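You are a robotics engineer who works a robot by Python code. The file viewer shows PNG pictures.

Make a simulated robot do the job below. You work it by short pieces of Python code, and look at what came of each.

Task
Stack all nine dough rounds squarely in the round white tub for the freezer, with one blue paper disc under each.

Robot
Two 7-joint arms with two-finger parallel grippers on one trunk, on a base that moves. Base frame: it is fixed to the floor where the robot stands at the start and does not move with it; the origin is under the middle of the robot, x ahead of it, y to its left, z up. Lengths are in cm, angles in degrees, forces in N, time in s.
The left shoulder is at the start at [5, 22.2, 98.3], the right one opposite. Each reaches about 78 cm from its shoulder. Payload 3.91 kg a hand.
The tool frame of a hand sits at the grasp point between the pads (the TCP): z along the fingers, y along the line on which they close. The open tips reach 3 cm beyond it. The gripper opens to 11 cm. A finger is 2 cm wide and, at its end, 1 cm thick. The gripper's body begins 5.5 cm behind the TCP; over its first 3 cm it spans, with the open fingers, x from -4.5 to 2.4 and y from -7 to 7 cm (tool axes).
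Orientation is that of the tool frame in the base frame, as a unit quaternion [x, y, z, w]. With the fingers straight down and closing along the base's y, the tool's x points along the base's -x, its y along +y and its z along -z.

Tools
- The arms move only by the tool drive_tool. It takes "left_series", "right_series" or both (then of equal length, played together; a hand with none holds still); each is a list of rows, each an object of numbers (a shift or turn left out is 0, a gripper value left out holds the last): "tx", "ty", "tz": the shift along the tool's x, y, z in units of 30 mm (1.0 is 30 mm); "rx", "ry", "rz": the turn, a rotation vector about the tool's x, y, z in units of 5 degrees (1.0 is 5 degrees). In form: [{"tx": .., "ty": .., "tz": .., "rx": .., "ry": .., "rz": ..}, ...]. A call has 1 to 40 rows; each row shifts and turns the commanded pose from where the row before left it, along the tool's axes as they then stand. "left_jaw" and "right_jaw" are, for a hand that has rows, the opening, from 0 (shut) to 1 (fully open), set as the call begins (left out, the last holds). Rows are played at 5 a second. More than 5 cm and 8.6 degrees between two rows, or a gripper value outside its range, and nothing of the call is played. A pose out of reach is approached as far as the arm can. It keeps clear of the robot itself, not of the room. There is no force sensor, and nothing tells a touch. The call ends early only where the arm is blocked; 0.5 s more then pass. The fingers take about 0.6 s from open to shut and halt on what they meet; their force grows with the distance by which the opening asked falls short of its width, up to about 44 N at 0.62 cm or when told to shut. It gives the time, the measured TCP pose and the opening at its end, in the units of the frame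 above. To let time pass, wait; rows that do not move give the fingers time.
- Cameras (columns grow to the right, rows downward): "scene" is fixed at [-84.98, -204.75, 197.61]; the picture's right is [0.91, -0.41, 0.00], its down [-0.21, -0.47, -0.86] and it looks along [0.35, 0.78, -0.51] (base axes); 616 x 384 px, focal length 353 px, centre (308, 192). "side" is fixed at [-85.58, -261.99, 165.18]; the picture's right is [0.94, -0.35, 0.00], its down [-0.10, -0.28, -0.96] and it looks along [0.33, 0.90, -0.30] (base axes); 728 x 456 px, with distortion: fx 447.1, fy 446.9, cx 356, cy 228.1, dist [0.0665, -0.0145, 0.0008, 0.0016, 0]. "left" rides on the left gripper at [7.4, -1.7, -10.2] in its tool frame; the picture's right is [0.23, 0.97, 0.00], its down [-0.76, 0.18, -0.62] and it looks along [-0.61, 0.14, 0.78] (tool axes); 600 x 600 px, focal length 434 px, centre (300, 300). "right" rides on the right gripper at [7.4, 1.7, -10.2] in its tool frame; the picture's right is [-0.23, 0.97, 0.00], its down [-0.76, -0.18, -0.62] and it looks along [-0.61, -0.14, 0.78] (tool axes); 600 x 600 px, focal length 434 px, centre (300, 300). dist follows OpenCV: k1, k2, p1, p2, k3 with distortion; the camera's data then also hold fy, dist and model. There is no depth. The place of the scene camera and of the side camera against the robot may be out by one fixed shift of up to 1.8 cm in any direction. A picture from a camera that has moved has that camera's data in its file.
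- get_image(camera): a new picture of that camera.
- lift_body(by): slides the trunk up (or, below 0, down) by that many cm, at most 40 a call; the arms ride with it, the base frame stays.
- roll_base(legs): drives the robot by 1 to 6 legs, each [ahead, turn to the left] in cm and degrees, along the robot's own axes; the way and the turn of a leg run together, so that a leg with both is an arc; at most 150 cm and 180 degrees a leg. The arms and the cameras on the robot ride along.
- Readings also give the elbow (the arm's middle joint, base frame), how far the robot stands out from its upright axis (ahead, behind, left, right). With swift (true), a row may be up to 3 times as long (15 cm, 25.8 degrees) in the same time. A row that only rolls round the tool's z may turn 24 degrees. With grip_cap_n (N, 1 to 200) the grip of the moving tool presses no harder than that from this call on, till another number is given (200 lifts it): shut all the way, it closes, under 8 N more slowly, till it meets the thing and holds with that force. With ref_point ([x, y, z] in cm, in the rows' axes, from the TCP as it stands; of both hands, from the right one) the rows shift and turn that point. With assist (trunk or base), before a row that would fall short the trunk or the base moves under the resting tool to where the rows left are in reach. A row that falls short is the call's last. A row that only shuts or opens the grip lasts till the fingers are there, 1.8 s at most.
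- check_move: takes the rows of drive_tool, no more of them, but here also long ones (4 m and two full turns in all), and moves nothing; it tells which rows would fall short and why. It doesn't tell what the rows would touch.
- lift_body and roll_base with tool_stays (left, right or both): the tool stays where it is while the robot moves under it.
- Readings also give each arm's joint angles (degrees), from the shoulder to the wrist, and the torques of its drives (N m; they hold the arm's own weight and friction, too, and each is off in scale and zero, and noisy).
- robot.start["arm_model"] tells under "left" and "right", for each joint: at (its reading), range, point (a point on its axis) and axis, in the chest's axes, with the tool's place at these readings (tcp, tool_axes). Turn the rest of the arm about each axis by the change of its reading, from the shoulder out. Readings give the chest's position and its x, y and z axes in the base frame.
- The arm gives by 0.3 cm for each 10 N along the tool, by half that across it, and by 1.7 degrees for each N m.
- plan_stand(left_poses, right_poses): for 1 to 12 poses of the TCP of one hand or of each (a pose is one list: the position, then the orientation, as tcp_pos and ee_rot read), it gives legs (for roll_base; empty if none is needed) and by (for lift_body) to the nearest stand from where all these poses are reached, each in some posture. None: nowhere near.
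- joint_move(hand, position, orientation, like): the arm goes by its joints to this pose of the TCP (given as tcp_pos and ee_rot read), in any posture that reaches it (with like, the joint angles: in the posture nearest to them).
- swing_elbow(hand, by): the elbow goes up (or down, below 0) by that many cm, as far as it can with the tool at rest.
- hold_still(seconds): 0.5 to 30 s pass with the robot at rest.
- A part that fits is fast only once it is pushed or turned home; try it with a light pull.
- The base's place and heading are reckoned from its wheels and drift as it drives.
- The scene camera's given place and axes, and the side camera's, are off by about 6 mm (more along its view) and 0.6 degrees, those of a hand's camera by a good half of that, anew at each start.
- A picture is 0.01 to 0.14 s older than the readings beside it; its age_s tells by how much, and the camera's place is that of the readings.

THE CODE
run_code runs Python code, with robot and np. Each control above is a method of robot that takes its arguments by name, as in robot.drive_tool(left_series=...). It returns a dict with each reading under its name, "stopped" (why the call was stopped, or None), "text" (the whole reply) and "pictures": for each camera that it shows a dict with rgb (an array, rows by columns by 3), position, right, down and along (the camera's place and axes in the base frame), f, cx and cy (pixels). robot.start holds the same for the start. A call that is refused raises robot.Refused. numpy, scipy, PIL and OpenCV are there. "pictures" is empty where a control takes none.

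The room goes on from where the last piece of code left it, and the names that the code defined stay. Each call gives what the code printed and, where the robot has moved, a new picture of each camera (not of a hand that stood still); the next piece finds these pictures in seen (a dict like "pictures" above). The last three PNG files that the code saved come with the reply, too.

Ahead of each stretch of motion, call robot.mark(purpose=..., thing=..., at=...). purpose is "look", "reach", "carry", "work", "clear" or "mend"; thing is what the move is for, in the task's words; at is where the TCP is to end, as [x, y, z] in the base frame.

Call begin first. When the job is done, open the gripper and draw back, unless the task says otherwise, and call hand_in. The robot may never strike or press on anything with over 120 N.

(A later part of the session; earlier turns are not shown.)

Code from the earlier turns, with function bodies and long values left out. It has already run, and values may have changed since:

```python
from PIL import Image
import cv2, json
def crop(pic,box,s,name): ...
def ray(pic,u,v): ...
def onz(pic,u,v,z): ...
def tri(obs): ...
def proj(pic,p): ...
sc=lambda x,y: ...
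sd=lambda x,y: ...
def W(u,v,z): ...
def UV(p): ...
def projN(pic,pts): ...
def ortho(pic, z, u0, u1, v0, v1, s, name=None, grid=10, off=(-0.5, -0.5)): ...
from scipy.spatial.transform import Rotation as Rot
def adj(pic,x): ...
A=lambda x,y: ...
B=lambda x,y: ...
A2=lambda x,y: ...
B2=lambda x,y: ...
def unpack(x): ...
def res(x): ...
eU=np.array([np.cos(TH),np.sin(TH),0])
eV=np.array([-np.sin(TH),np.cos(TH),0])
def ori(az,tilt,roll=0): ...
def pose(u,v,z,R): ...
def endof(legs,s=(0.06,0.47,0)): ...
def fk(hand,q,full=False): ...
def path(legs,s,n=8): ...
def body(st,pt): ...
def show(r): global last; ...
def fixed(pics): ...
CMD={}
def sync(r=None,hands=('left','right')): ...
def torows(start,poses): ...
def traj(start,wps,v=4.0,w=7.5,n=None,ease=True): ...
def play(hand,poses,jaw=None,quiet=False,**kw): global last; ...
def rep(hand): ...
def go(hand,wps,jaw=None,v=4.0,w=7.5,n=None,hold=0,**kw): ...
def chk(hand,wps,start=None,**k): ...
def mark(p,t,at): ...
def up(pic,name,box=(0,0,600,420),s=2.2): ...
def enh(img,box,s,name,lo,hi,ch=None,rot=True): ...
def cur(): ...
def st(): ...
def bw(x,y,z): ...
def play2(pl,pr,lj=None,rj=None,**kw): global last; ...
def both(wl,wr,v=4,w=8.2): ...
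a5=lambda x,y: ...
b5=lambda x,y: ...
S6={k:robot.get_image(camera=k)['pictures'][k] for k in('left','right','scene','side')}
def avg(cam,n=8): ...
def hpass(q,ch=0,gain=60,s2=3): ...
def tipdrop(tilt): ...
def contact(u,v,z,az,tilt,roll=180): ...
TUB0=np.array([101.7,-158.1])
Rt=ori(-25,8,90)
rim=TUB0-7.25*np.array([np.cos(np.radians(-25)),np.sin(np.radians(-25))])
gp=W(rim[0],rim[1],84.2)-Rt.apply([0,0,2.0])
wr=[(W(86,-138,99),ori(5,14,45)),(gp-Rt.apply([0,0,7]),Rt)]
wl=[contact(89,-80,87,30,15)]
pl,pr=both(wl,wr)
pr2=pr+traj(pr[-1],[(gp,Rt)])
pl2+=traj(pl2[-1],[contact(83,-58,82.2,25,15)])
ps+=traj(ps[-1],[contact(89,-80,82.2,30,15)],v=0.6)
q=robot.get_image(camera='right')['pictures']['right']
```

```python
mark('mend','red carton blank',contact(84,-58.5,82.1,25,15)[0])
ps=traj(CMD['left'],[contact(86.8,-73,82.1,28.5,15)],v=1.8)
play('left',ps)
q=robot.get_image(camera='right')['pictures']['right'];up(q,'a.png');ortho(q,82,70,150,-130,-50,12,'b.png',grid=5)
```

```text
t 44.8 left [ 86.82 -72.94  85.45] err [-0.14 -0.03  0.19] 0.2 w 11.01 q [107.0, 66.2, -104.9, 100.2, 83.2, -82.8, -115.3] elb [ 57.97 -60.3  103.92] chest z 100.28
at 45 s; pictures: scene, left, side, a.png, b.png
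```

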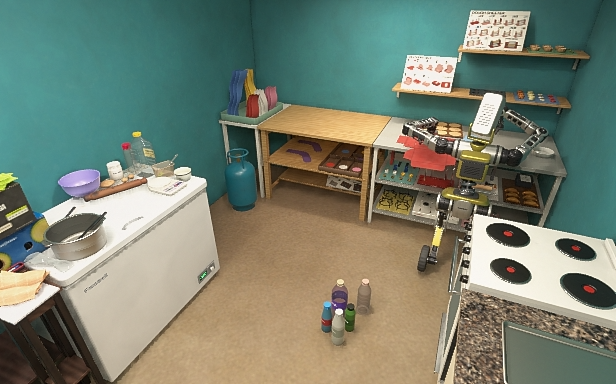

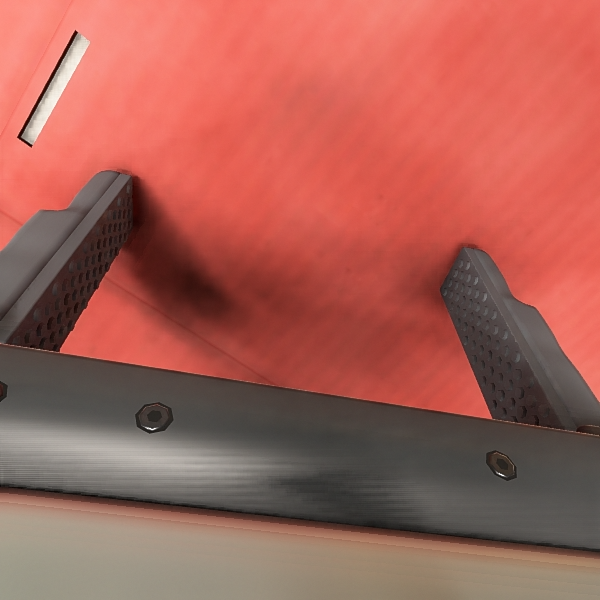

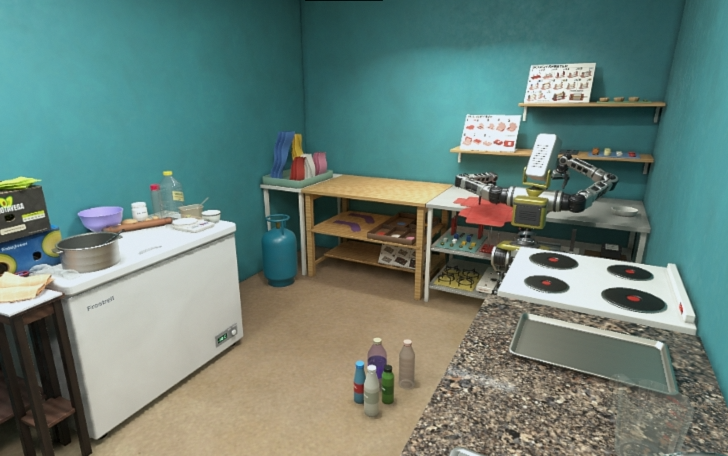

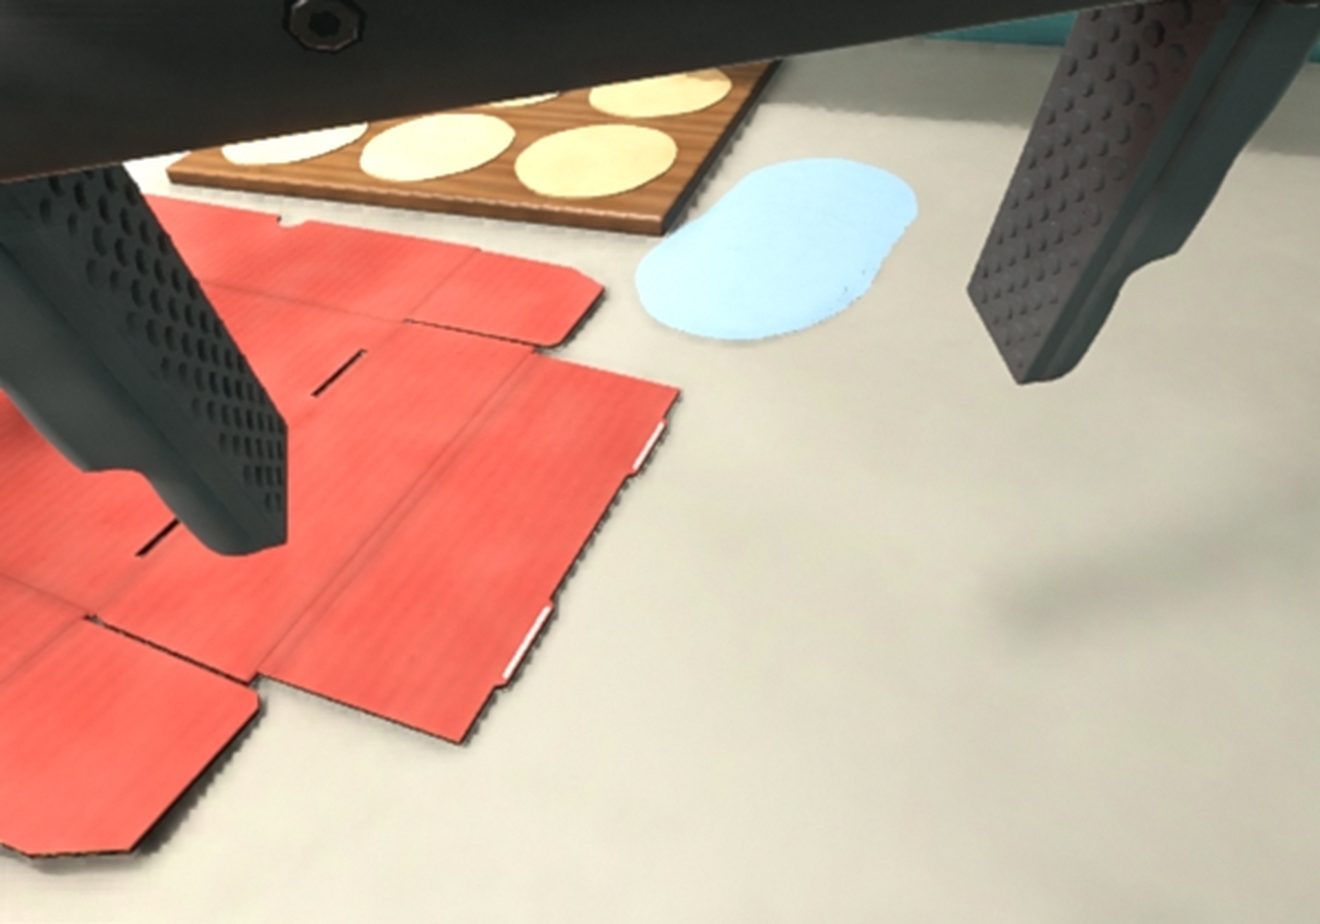

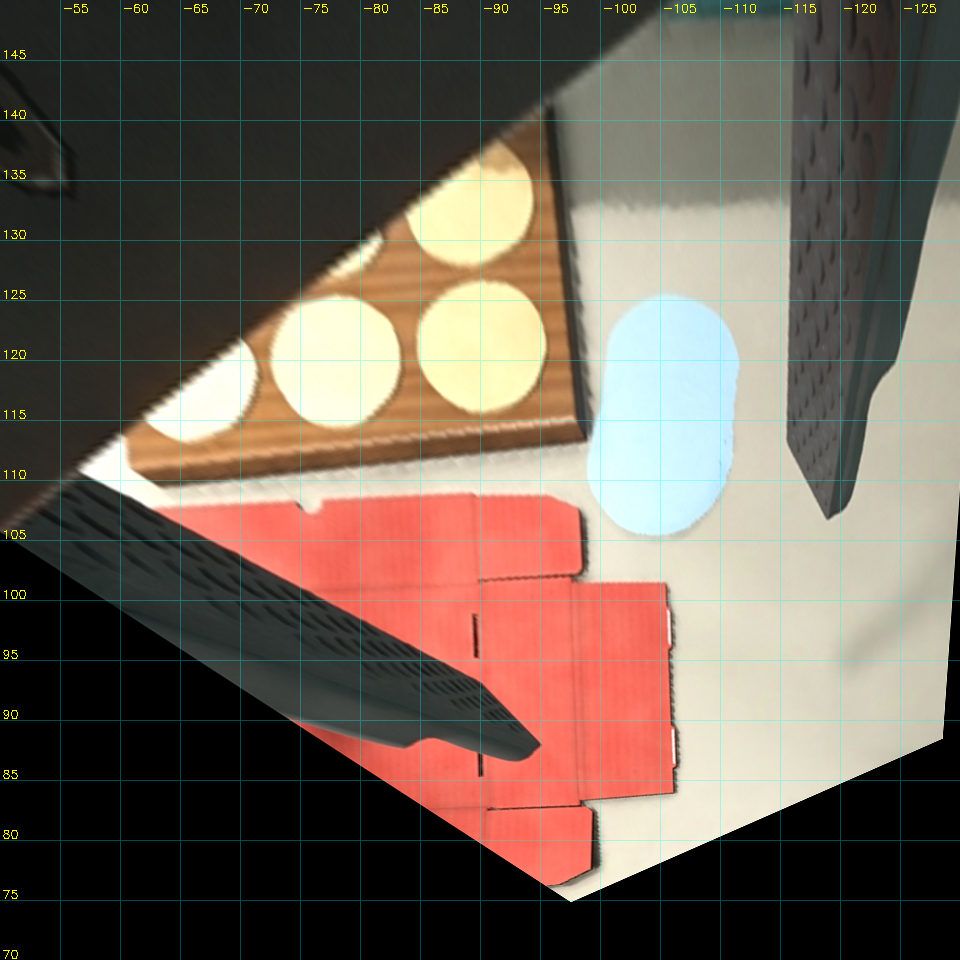

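```python
e=contact(82,-58,82.1,26.5,15)
mark('mend','red carton blank',e[0])
ps=traj(CMD['left'],[e],v=2.5)
ps+=traj(ps[-1],[contact(82,-58,86,26.5,15)],v=2)
play('left',ps)
q=robot.get_image(camera='right')['pictures']['right'];ortho(q,82,70,150,-130,-50,12,'b.png',grid=5)
q=robot.get_image(camera='side')['pictures']['side'];crop(q,(420,160,560,270),8,'a.png')
```

```text
t 47.1 left [ 82.01 -57.88  89.14] err [-0.16  0.04 -0.02] 0.1 w 11.01 q [109.0, 83.9, -97.4, 91.8, 83.6, -89.4, -144.0] elb [ 49.55 -56.93 101.64] chest z 100.27
at 47 s; pictures: scene, left, side, b.png, a.png
```

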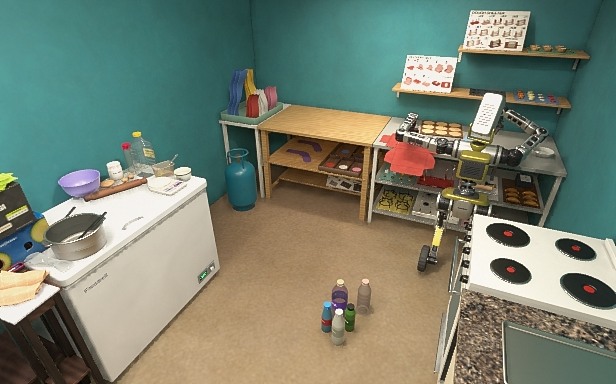

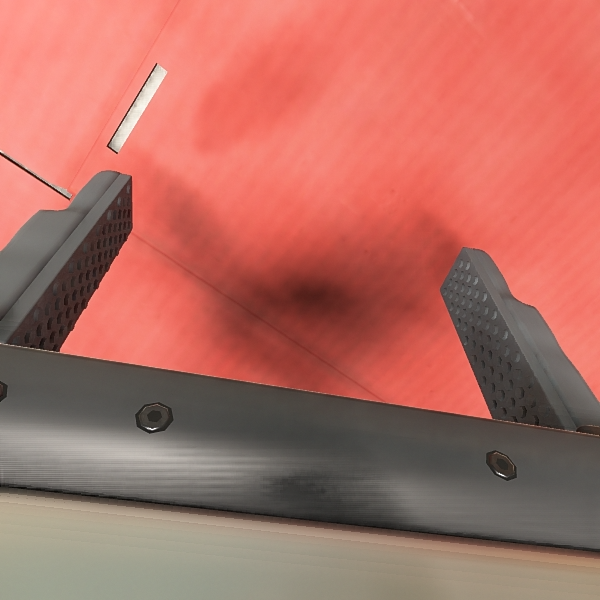

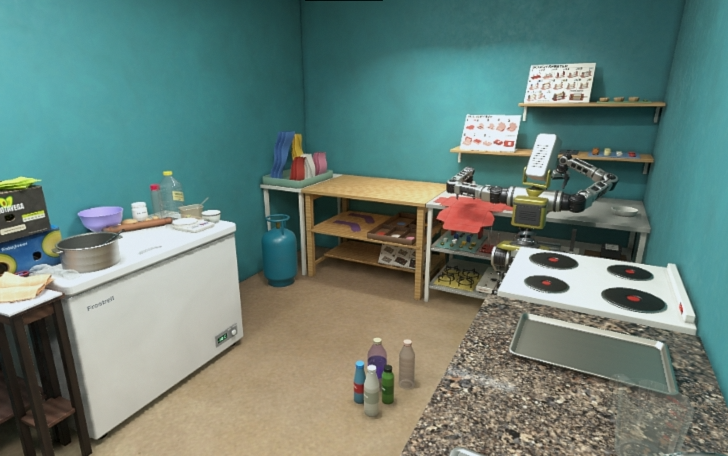

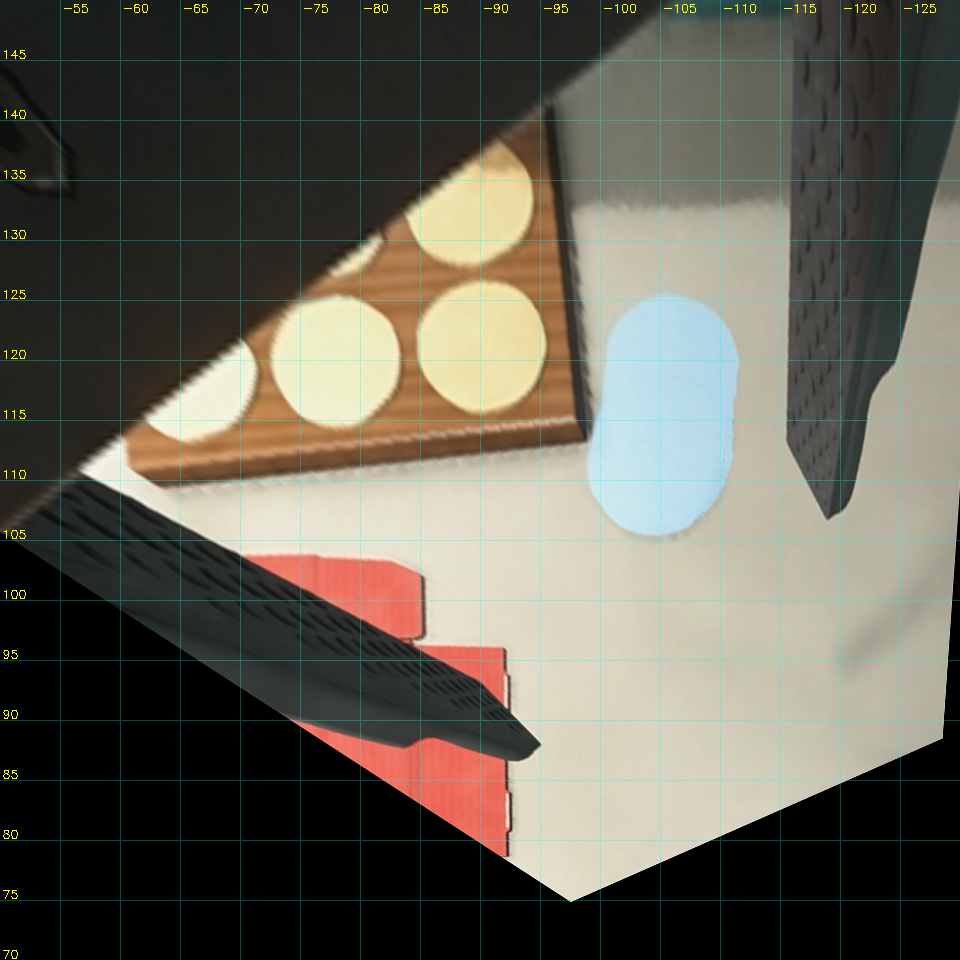

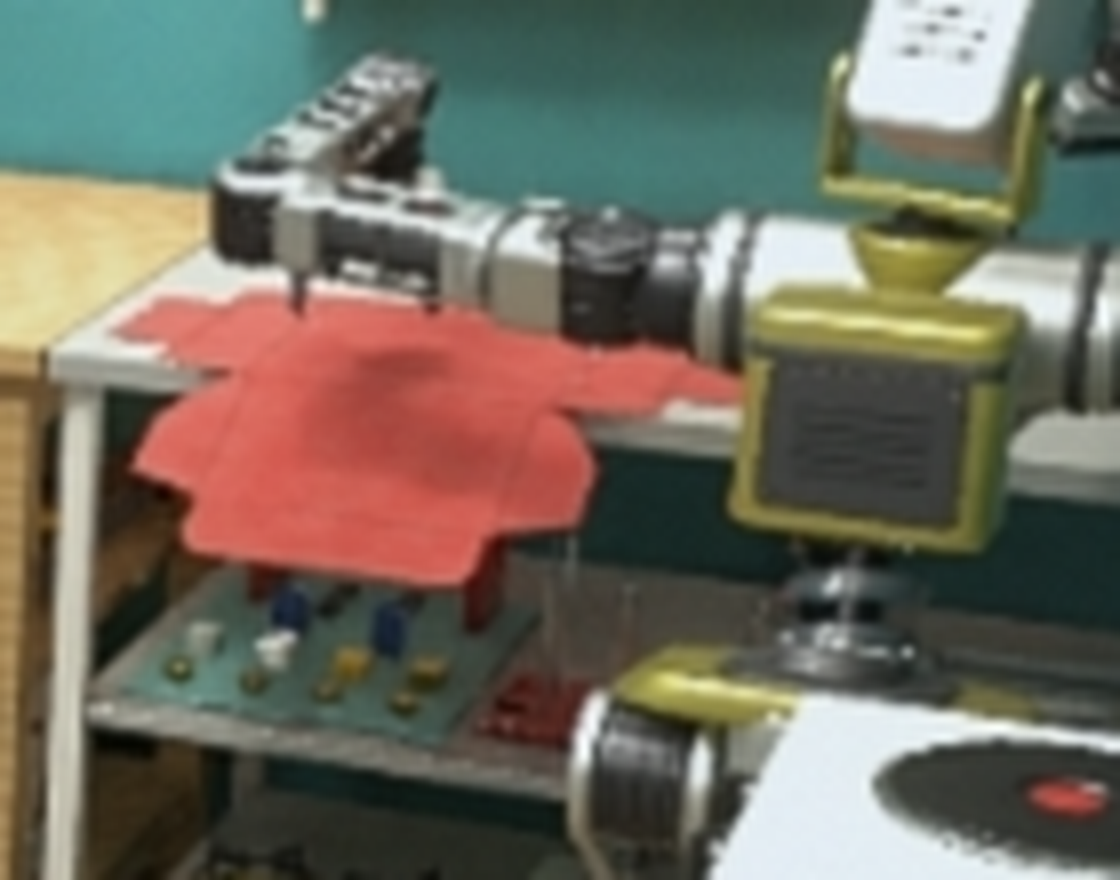

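```python
h0=st()[2]
wl=[(bw(48,53,95),ori(h0+50,20,180))]
wr=[(W(86,-138,99),ori(5,14,45)),(gp-Rt.apply([0,0,7]),Rt)]
pl,pr=both(wl,wr)
mark('reach','white tub',gp)
play2(pl,pr,rj=0.32)
q=avg('right',3);S7=q
ortho(q,85.4,88,114,-171,-145,30,'a.png',grid=2)
```

```text
t 51.7 left [ 87.81 -57.2   94.83] err [-0.06 -0.08 -0.17] 0.5 w 11.01 q [115.6, 69.4, -101.3, 76.7, 78.8, -93.2, -125.8] elb [ 55.67 -59.68 105.57] chest z 100.44
t 51.7 right [  94.09 -154.5    93.08] err [ 0.09  0.01 -0.03] 0.3 w 3.54 q [101.4, 43.3, -86.2, 43.6, 84.2, -96.5, 112.7] elb [  63.61 -150.38  105.31] chest z 100.44
at 52 s; pictures: scene, right, left, side, a.png
```

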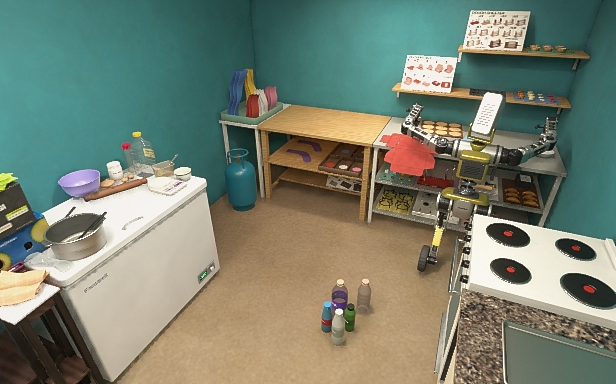

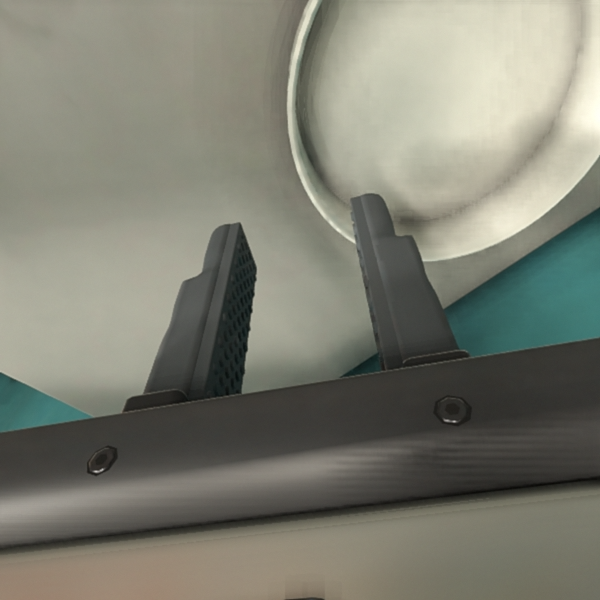

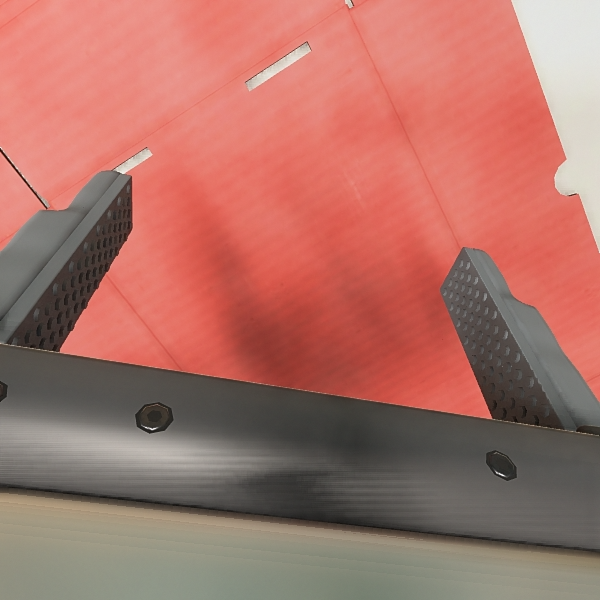

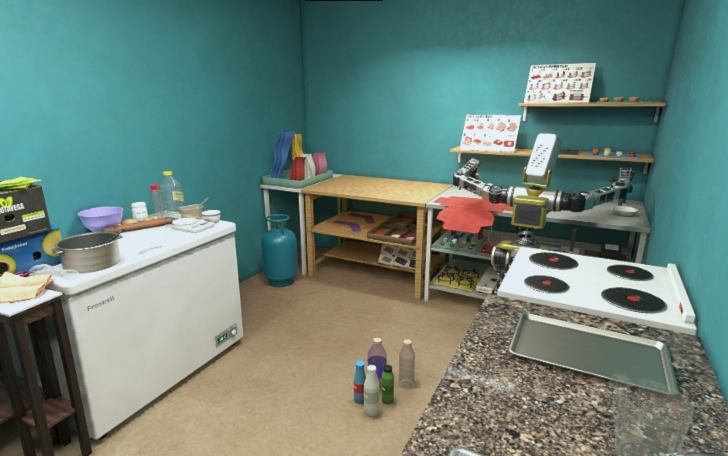

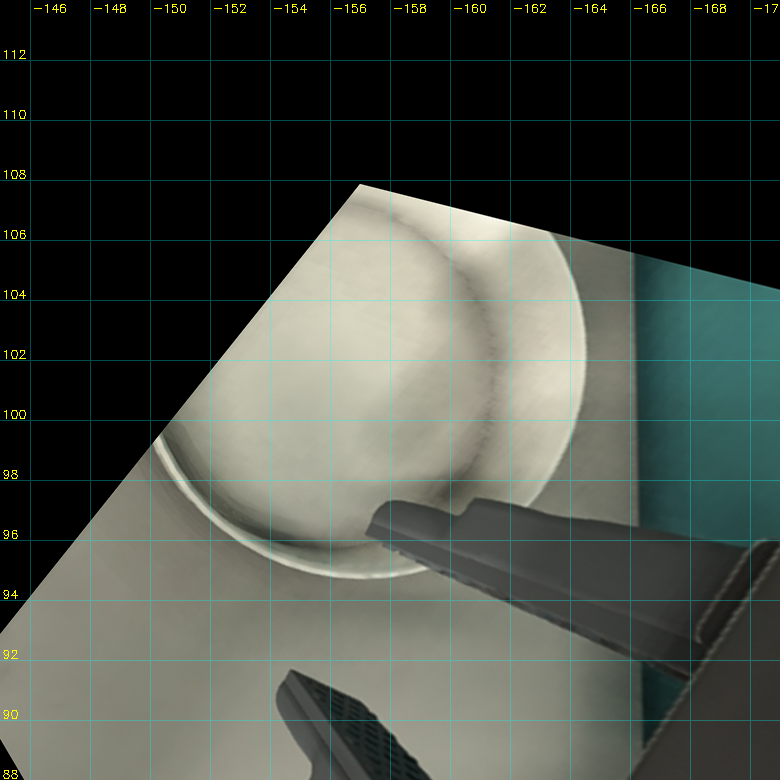

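```python
TUB0=np.array([102.1,-157.1])
rim=TUB0-7.2*np.array([np.cos(np.radians(-25)),np.sin(np.radians(-25))])
gp=W(rim[0],rim[1],84.2)-Rt.apply([0,0,2.0])
mark('reach','white tub',gp)
go('right',[(gp,Rt)],v=2.5)
go('right',[(gp,Rt)],jaw=0,hold=3,grip_cap_n=20)
```

```text
t 52.9 right [  95.51 -153.83   86.14] err [ 0.19  0.11 -0.04] 0.1 w 3.54 q [93.1, 42.1, -85.1, 42.9, 83.3, -89.0, 113.4] elb [  64.61 -149.91  102.05] chest z 100.44
t 55.3 right [  95.52 -153.85   86.12] err [ 0.2   0.09 -0.06] 0.3 w 0.44 q [93.0, 42.0, -85.0, 42.5, 83.4, -89.1, 113.2] elb [  64.28 -149.94  101.86] chest z 100.43
at 55 s; pictures: scene, right, side
```

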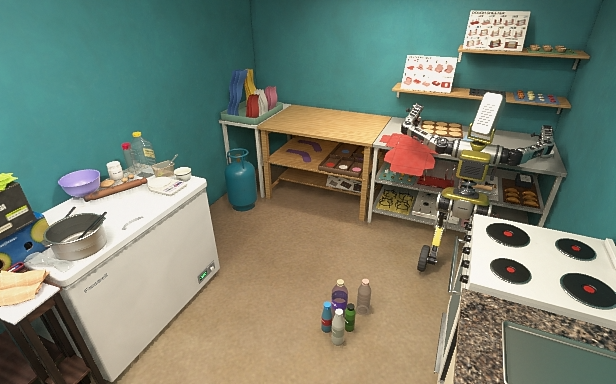

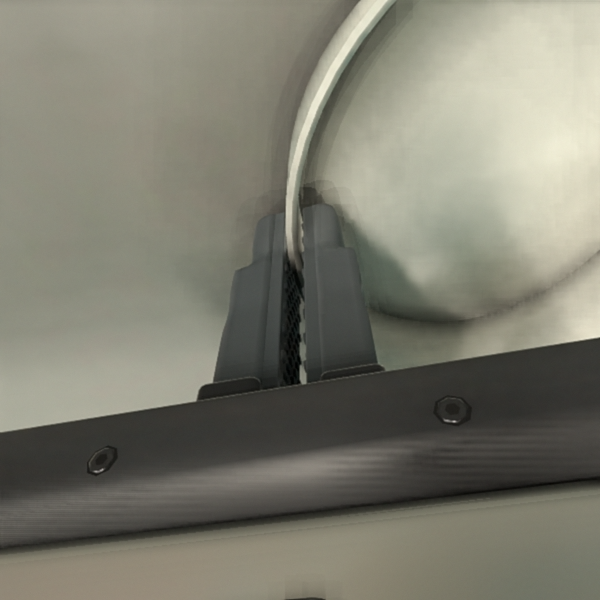

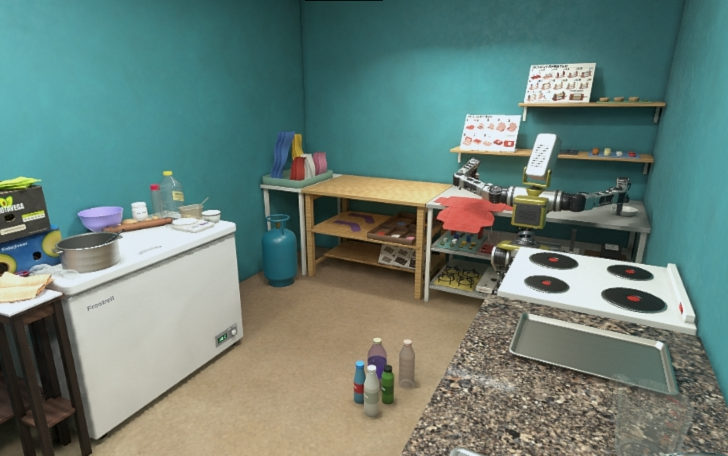

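```python
TUB=np.array([98,-126.])
R2=ori(-10,8,90);rim2=TUB-7.2*np.array([np.cos(np.radians(-10)),np.sin(np.radians(-10))])
g2=W(rim2[0],rim2[1],84.2)-R2.apply([0,0,2.0])
wps=[(gp+W(-.3,1.5,1.8),ori(-24,8,90)),(g2+W(.2,-1.5,1.8),ori(-11,8,90)),(g2+W(0,0,0.02),R2)]
mark('carry','white tub',g2)
go('right',wps,v=3)
q=robot.get_image(camera='right')['pictures']['right'];crop(q,(0,0,600,600),1,'a.png')
mark('clear','white tub',bw(38,-1,101))
go('right',[(g2,R2)],jaw=0.25,hold=1)
h0=st()[2]
go('right',[(g2-R2.apply([0,0,6]),R2),(bw(44,-9,97),ori(h0+30,15,50)),(bw(38,-1,101),ori(h0+80,25,0))],jaw=0.6,w=8.2)
```

```text
t 58.2 right [  90.56 -124.43   86.39] err [-0.07  0.27  0.19] 0.2 w 0.45 q [94.2, 29.6, -87.0, 81.6, 85.8, -91.6, 149.6] elb [  68.01 -144.81  102.48] chest z 100.2
t 58.9 right [  90.67 -124.52   86.14] err [ 0.03  0.18 -0.04] 0.2 w 2.72 q [94.1, 29.7, -87.0, 81.5, 85.7, -91.5, 149.6] elb [  68.14 -144.86  101.93] chest z 100.2
t 64.4 right [  75.56 -110.51  100.8 ] err [-0.16  0.16 -0.2 ] 0.3 w 6.66 q [97.9, 26.8, -64.2, 105.4, 104.3, -91.0, 3.5] elb [  68.44 -143.47  105.15] chest z 100.47
at 64 s; pictures: scene, right, side, a.png
```

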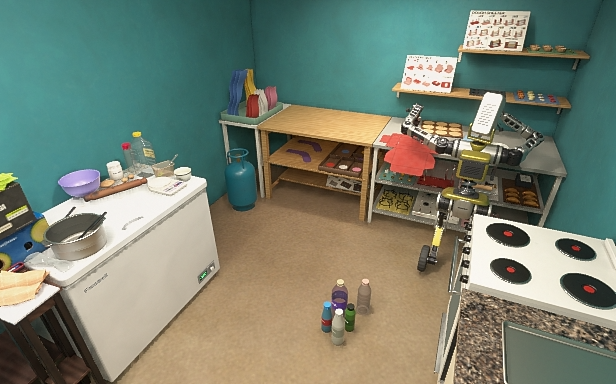

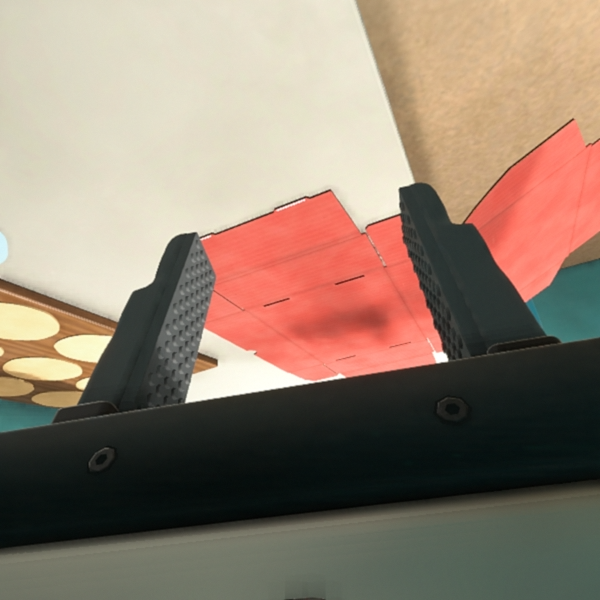

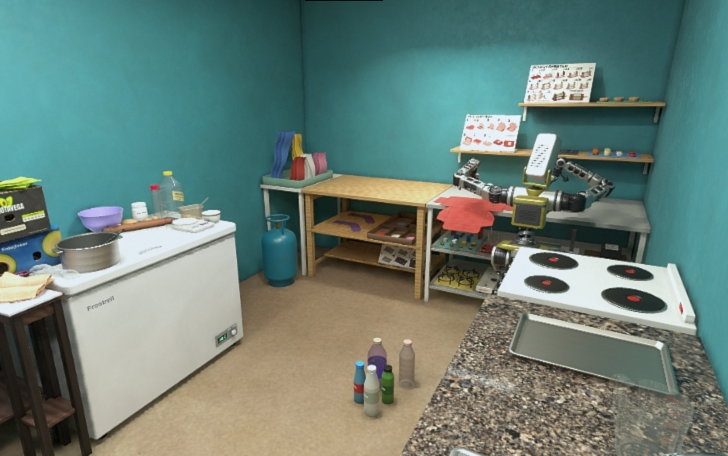

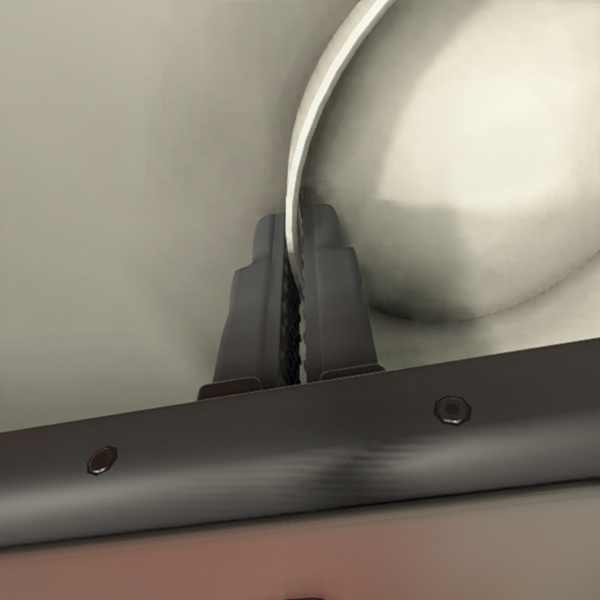

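```python
def onV(pic,u,v,V):
    o,d=ray(pic,u,v);return UV(o+d*(V-o@eV)/(d@eV))
q=seen['right'];S8=dict(q)
print('tab',UV(onz(q,331,190,82.2)))
for n,(u,v,V) in {'ear near':(574,119,-81.5),'ear mid':(510,168,-81.5),'lid/flap crease':(586,147,-75.5)}.items(): print(n,onV(q,u,v,V))
legs=[[9.5,-40]]
e=endof(legs,cur());print(e,[body(e,p) for p in [(5,22.2),(32,-41),(-29,24),(-21,24),(0,24),(48,53)]])
mark('reach','blue paper discs',W(*body(e,(48,53)),95))
r=robot.roll_base(legs=legs);show(r);sync()
S9={k:avg(k) for k in('left','right')}
Image.fromarray(np.hstack([ortho(S9['left'],82,98,130,-116,-94,28,grid=2),ortho(hpass(S9['left']),82,98,130,-116,-94,28,grid=0)])).save('a.png')
```

```text
tab [ 78.72 -92.63  82.2 ]
ear near [ 56.32 -81.5   74.69]
ear mid [ 63.11 -81.5   77.81]
lid/flap crease [ 54.26 -75.5   73.96]
[  46.4  -111.69  -42.3 ] [array([ 65.04, -98.63]), array([  42.47, -163.55]), array([ 41.1 , -74.42]), array([ 47.02, -79.8 ]), array([ 62.55, -93.93]), array([ 117.57, -104.79])]
t 66.8 stopped None base [  46.49 -111.77] -43.0 chest [  46.4  -111.82  100.36]
left [ 117.78 -105.89   94.85] w 11.01 q [115.4, 69.4, -101.2, 76.7, 78.8, -93.2, -125.9] elb [ 91.95 -86.74 105.32] tq [7.03, -3.42, 5.81, 0.29, -0.23, 0.21, -0.02]
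right [  73.54 -138.46  101.12] w 6.66 q [97.9, 26.8, -64.2, 105.4, 104.3, -91.0, 3.6] elb [  46.55 -158.58  104.97] tq [11.82, -0.33, 5.75, -1.83, 0.0, 0.42, -0.02]
at 67 s; pictures: scene, right, left, side, a.png
```

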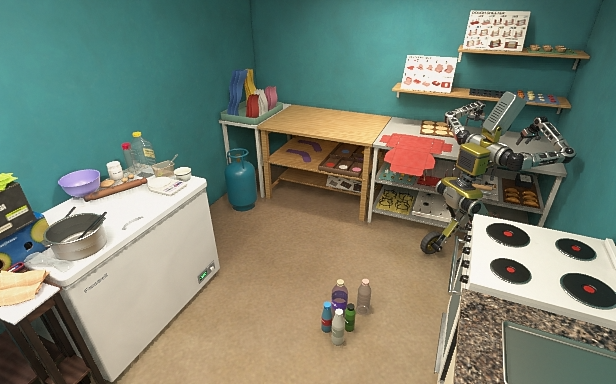

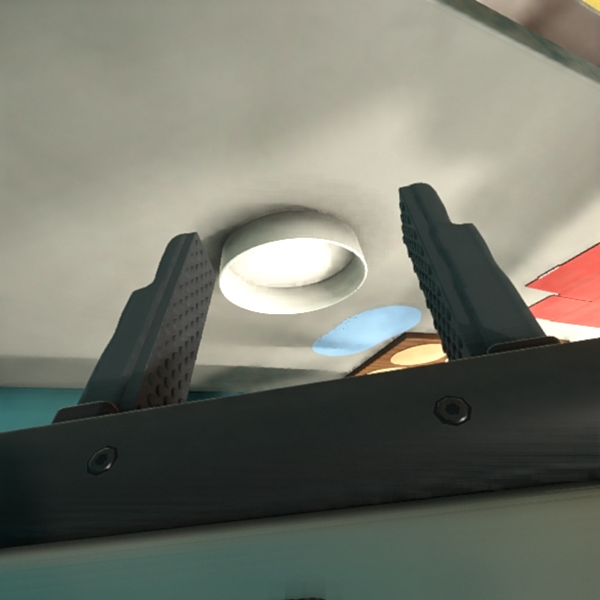

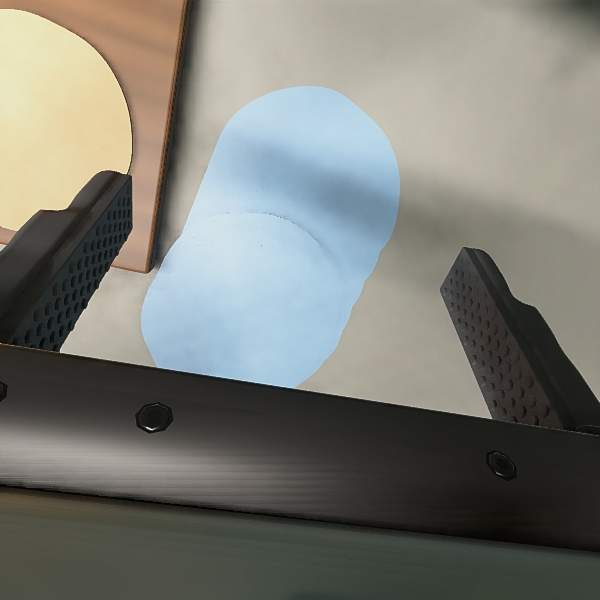

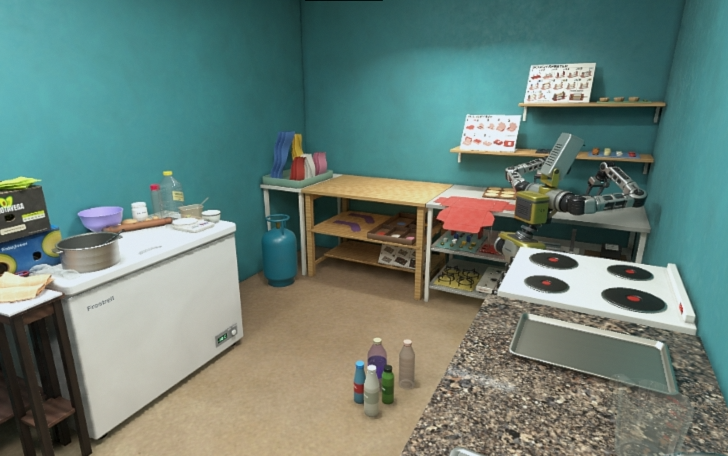

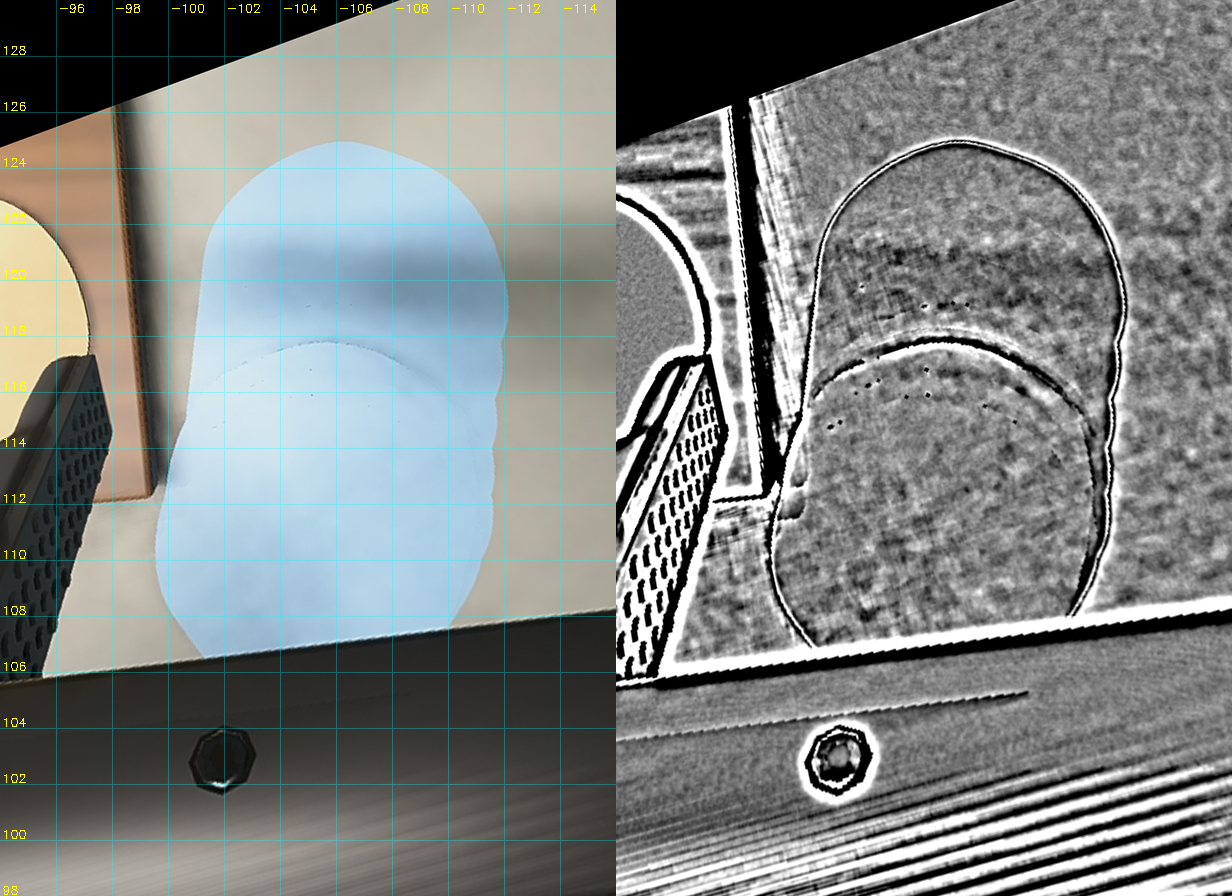

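```python
p=contact(106.3,-105.1,85,0,20)
mark('reach','blue paper disc',contact(106.3,-105.1,82,0,20)[0])
go('left',[p],jaw=0.42,v=3)
S10=avg('left',12)
Image.fromarray(np.hstack([ortho(S10,82,100,120,-113,-97,40,grid=2),ortho(hpass(S10),82,100,120,-113,-97,40,grid=0)])).save('a.png')
```

```text
t 68.5 left [ 106.19 -105.16   88.17] err [-0.02 -0.06  0.01] 0.3 w 4.59 q [111.5, 87.7, -101.0, 113.4, 76.5, -91.6, -112.8] elb [ 87.79 -79.29 101.22] chest z 100.36
at 68 s; pictures: scene, left, side, a.png
```

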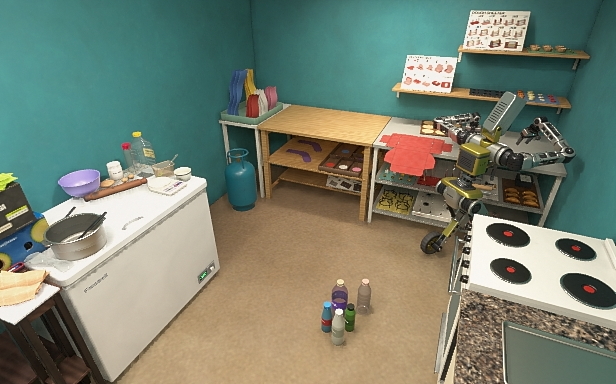

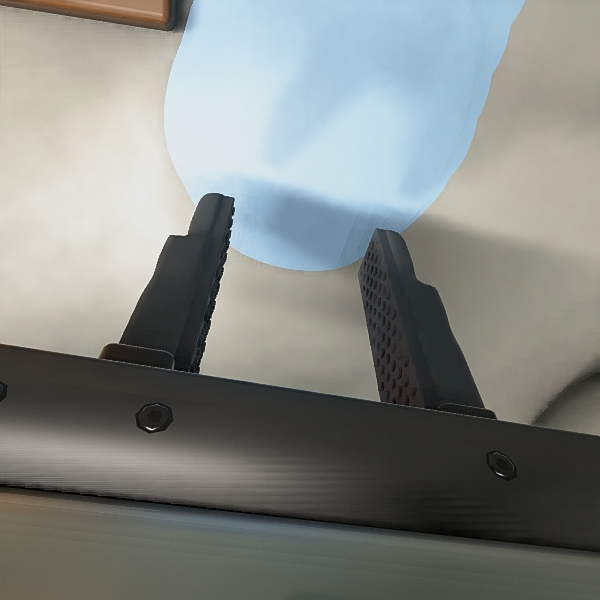

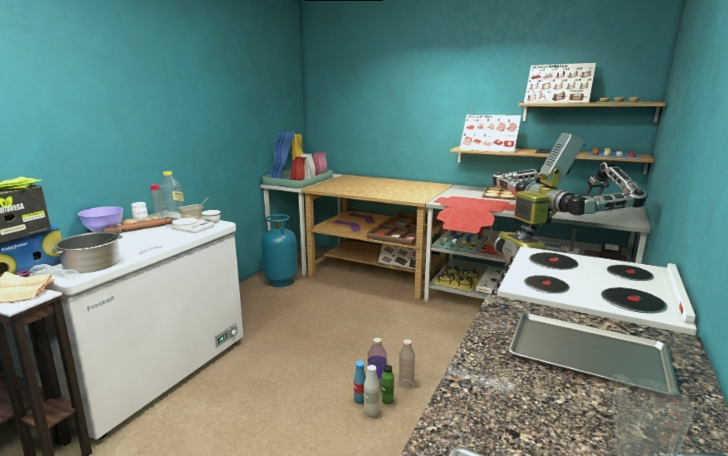

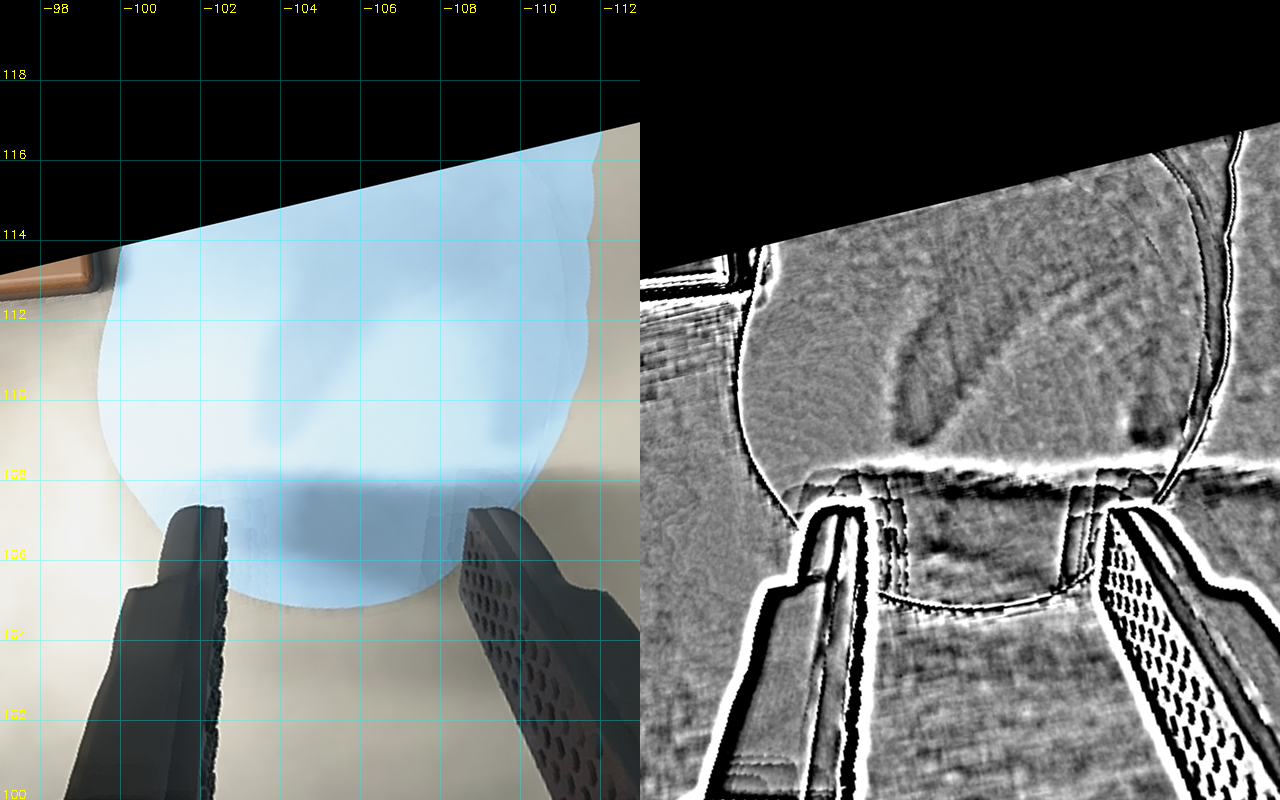

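```python
def tipz(hand='left'):
    R=Rot.from_quat(last[hand+'_ee_rot']);p=np.array(last[hand+'_tcp_pos'])
    c=[UV(p+R.apply([x,0,3])) for x in(-1,1)];return min(c,key=lambda a:a[2])
Rm=Rot.from_quat(last['left_ee_rot']);pm=np.array(last['left_tcp_pos'])
print([proj(S10,pm+Rm.apply([x,y*4.59/2,3])) for x in(1,-1) for y in(-1,1)])
crop(S10,(180,170,430,300),5,'b.png')
ps=traj(CMD['left'],[contact(105.85,-105.0,82.5,0,20)],v=1.5)+[contact(105.85,-105.0,82.15,0,20)]
play('left',ps);print(tipz(),last['left_joint torques'])
play('left',[contact(105.85,-105.0,81.9,0,20)]);print(tipz(),last['left_joint torques'])
```

```text
[array([240.3 , 185.85]), array([374.02, 214.44]), array([232.34, 237.92]), array([356.25, 262.26])]
t 69.6 left [ 105.72 -105.12   85.42] err [-0.04 -0.12  0.11] 0.3 w 4.59 q [108.1, 89.0, -102.8, 115.2, 74.1, -87.4, -111.2] elb [ 87.15 -78.99 100.65] chest z 100.36
[ 105.8  -105.14   82.26] [4.26, -2.61, 6.23, -0.23, -0.21, 0.06, -0.08]
t 70.1 left [ 105.88 -105.07   85.21] err [ 0.12 -0.07  0.15] 0.3 w 4.59 q [107.9, 89.0, -102.8, 115.1, 74.0, -87.1, -111.2] elb [ 87.34 -79.2  100.98] chest z 100.37
[ 105.96 -105.08   82.05] [3.66, -1.97, 5.88, 0.38, -0.18, 0.08, 0.07]
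at 70 s; pictures: scene, left, side, b.png
```

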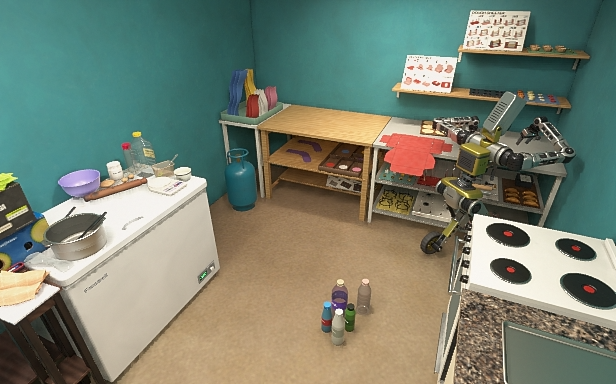

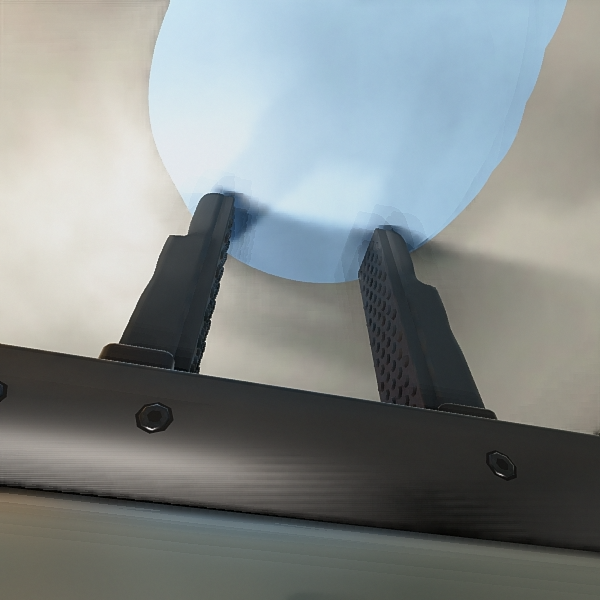

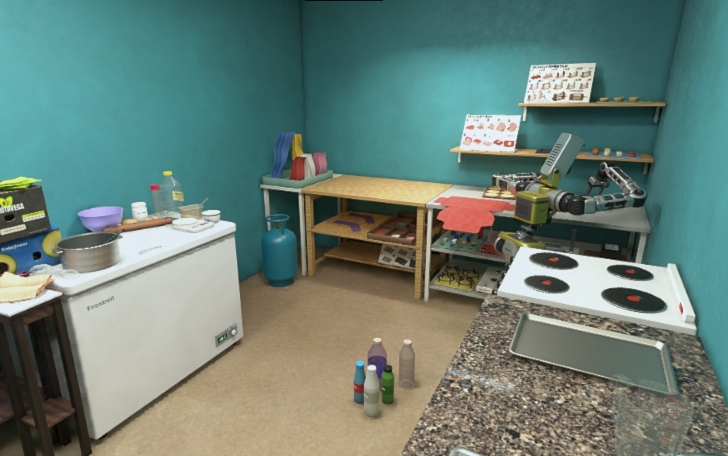

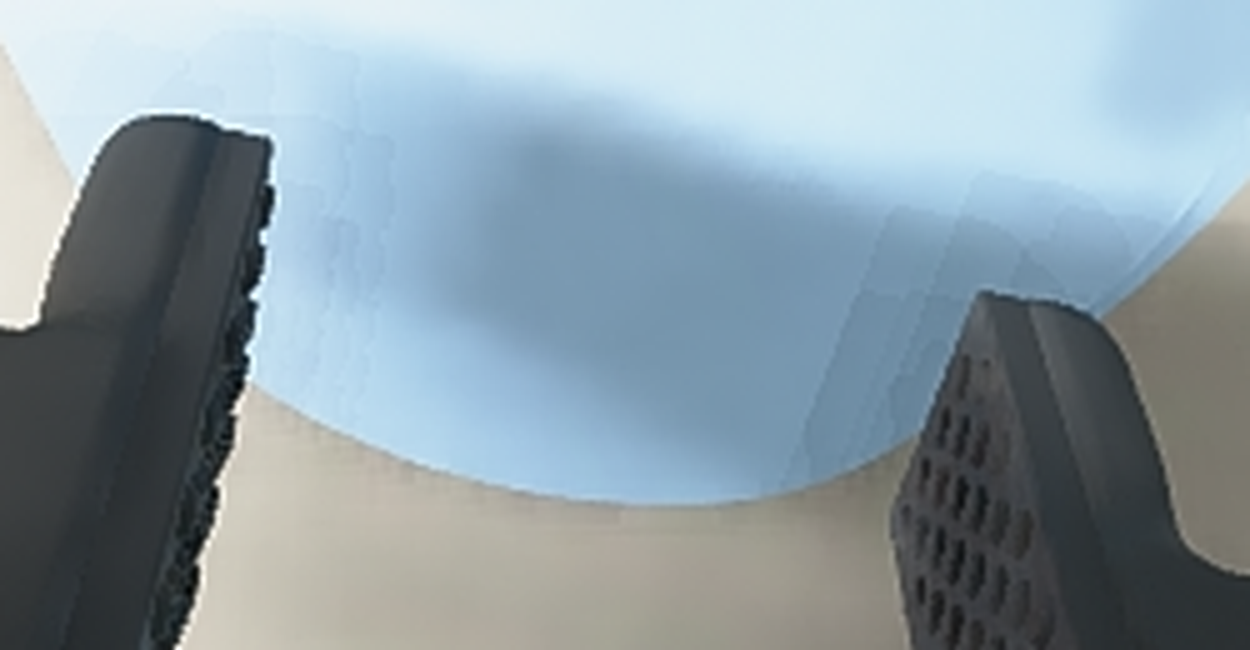

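```python
S11=avg('left',8)
def blue_edge(q):
    f=q['f32'] if 'f32' in q else q['rgb'].astype('f4')
    s=(f[...,2]-f[...,0])/(f.sum(-1)+30)
    m=(s>0.0).astype('u1'); dark=(f.mean(-1)<105).astype('u1')
    m[cv2.dilate(dark,np.ones((3,3)))>0]=0
    m=cv2.morphologyEx(m,cv2.MORPH_OPEN,np.ones((3,3)))
    cs,_=cv2.findContours(m,cv2.RETR_EXTERNAL,cv2.CHAIN_APPROX_NONE)
    c=max(cs,key=len)[:,0,:]
    bad=cv2.dilate(dark,np.ones((15,15)))
    ok=(bad[c[:,1],c[:,0]]==0)&(c[:,0]>2)&(c[:,0]<597)&(c[:,1]>2)
    return c[ok]+0.5
def back(q,px,z):
    x=(px[:,0]-q['cx'])/q['f'];y=(px[:,1]-q['cy'])/q['f']
    d=x[:,None]*q['right']+y[:,None]*q['down']+q['along']
    p=q['position']+d*((z-q['position'][2])/d[:,2])[:,None]
    return np.stack([p@eU,p@eV],-1)
from scipy.spatial import cKDTree
E=[blue_edge(q) for q in(S9['left'],S10,S11)]
import matplotlib;matplotlib.use('Agg');import matplotlib.pyplot as plt
fig,ax=plt.subplots(1,3,figsize=(15,7))
for a,z in zip(ax,(81.6,82,82.4)):
    for q,e in zip((S9['left'],S10,S11),E):
        p=back(q,e,z);a.plot(-p[:,1],p[:,0],'.',ms=1)
    a.set_aspect(1);a.set_title(str(z));a.grid()
plt.tight_layout();plt.savefig('a.png')
print(S9['left']['position'],S10['position'],S11['position'])
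```

```text
Traceback (most recent call last):
  File "code40", line 21, in <module>
    import matplotlib;matplotlib.use('Agg');import matplotlib.pyplot as plt
    ^^^^^^^^^^^^^^^^^
ModuleNotFoundError: No module named 'matplotlib'
at 70 s; pictures: none, as the robot has not moved
```

```python
def plot(sets,u0,u1,v0,v1,s=40):
    im=np.full((int((u1-u0)*s),int((v1-v0)*s),3),255,'u1')
    for u in np.arange(np.ceil(u0),u1): cv2.line(im,(0,int((u1-u)*s)),(9999,int((u1-u)*s)),(220,220,220));cv2.putText(im,'%d'%u,(0,int((u1-u)*s)),0,.35,(0,0,0))
    for v in np.arange(np.ceil(v0),v1): cv2.line(im,(int((v1-v)*s),0),(int((v1-v)*s),9999),(220,220,220));cv2.putText(im,'%d'%v,(int((v1-v)*s),10),0,.35,(0,0,0))
    for p,c in zip(sets,[(255,0,0),(0,160,0),(0,0,255),(0,0,0),(255,0,255),(200,140,0)]*5):
        for u,v in p: cv2.circle(im,(int((v1-v)*s),int((u1-u)*s)),1,c,-1)
    return im
QS=(S9['left'],S10,S11)
def cost(z):
    ps=[back(q,e,z) for q,e in zip(QS,E)];c=[]
    for i,j in((2,1),(2,0),(1,0)):
        a=ps[i];a=a[(a[:,0]>107.5)&(a[:,0]<111.5)] if j==0 else a
        d,_=cKDTree(ps[j]).query(a);c.append(np.mean(np.minimum(d,.3)))
    return np.round(c,3)
for z in np.arange(81.4,83.1,.2):print(round(z,1),cost(z))
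Image.fromarray(np.hstack([plot([back(q,e,z) for q,e in zip(QS,E)],103,118,-113,-98,42) for z in(82,82.5)])).save('a.png')
```

```text
81.4 [0.08 0.12 0.08]
81.6 [0.07 0.11 0.08]
81.8 [0.07 0.1  0.07]
82.0 [0.06 0.08 0.08]
82.2 [0.06 0.07 0.09]
82.4 [0.06 0.07 0.1 ]
82.6 [0.06 0.08 0.11]
82.8 [0.06 0.09 0.12]
83.0 [0.07 0.1  0.14]
at 70 s; pictures: a.png
```

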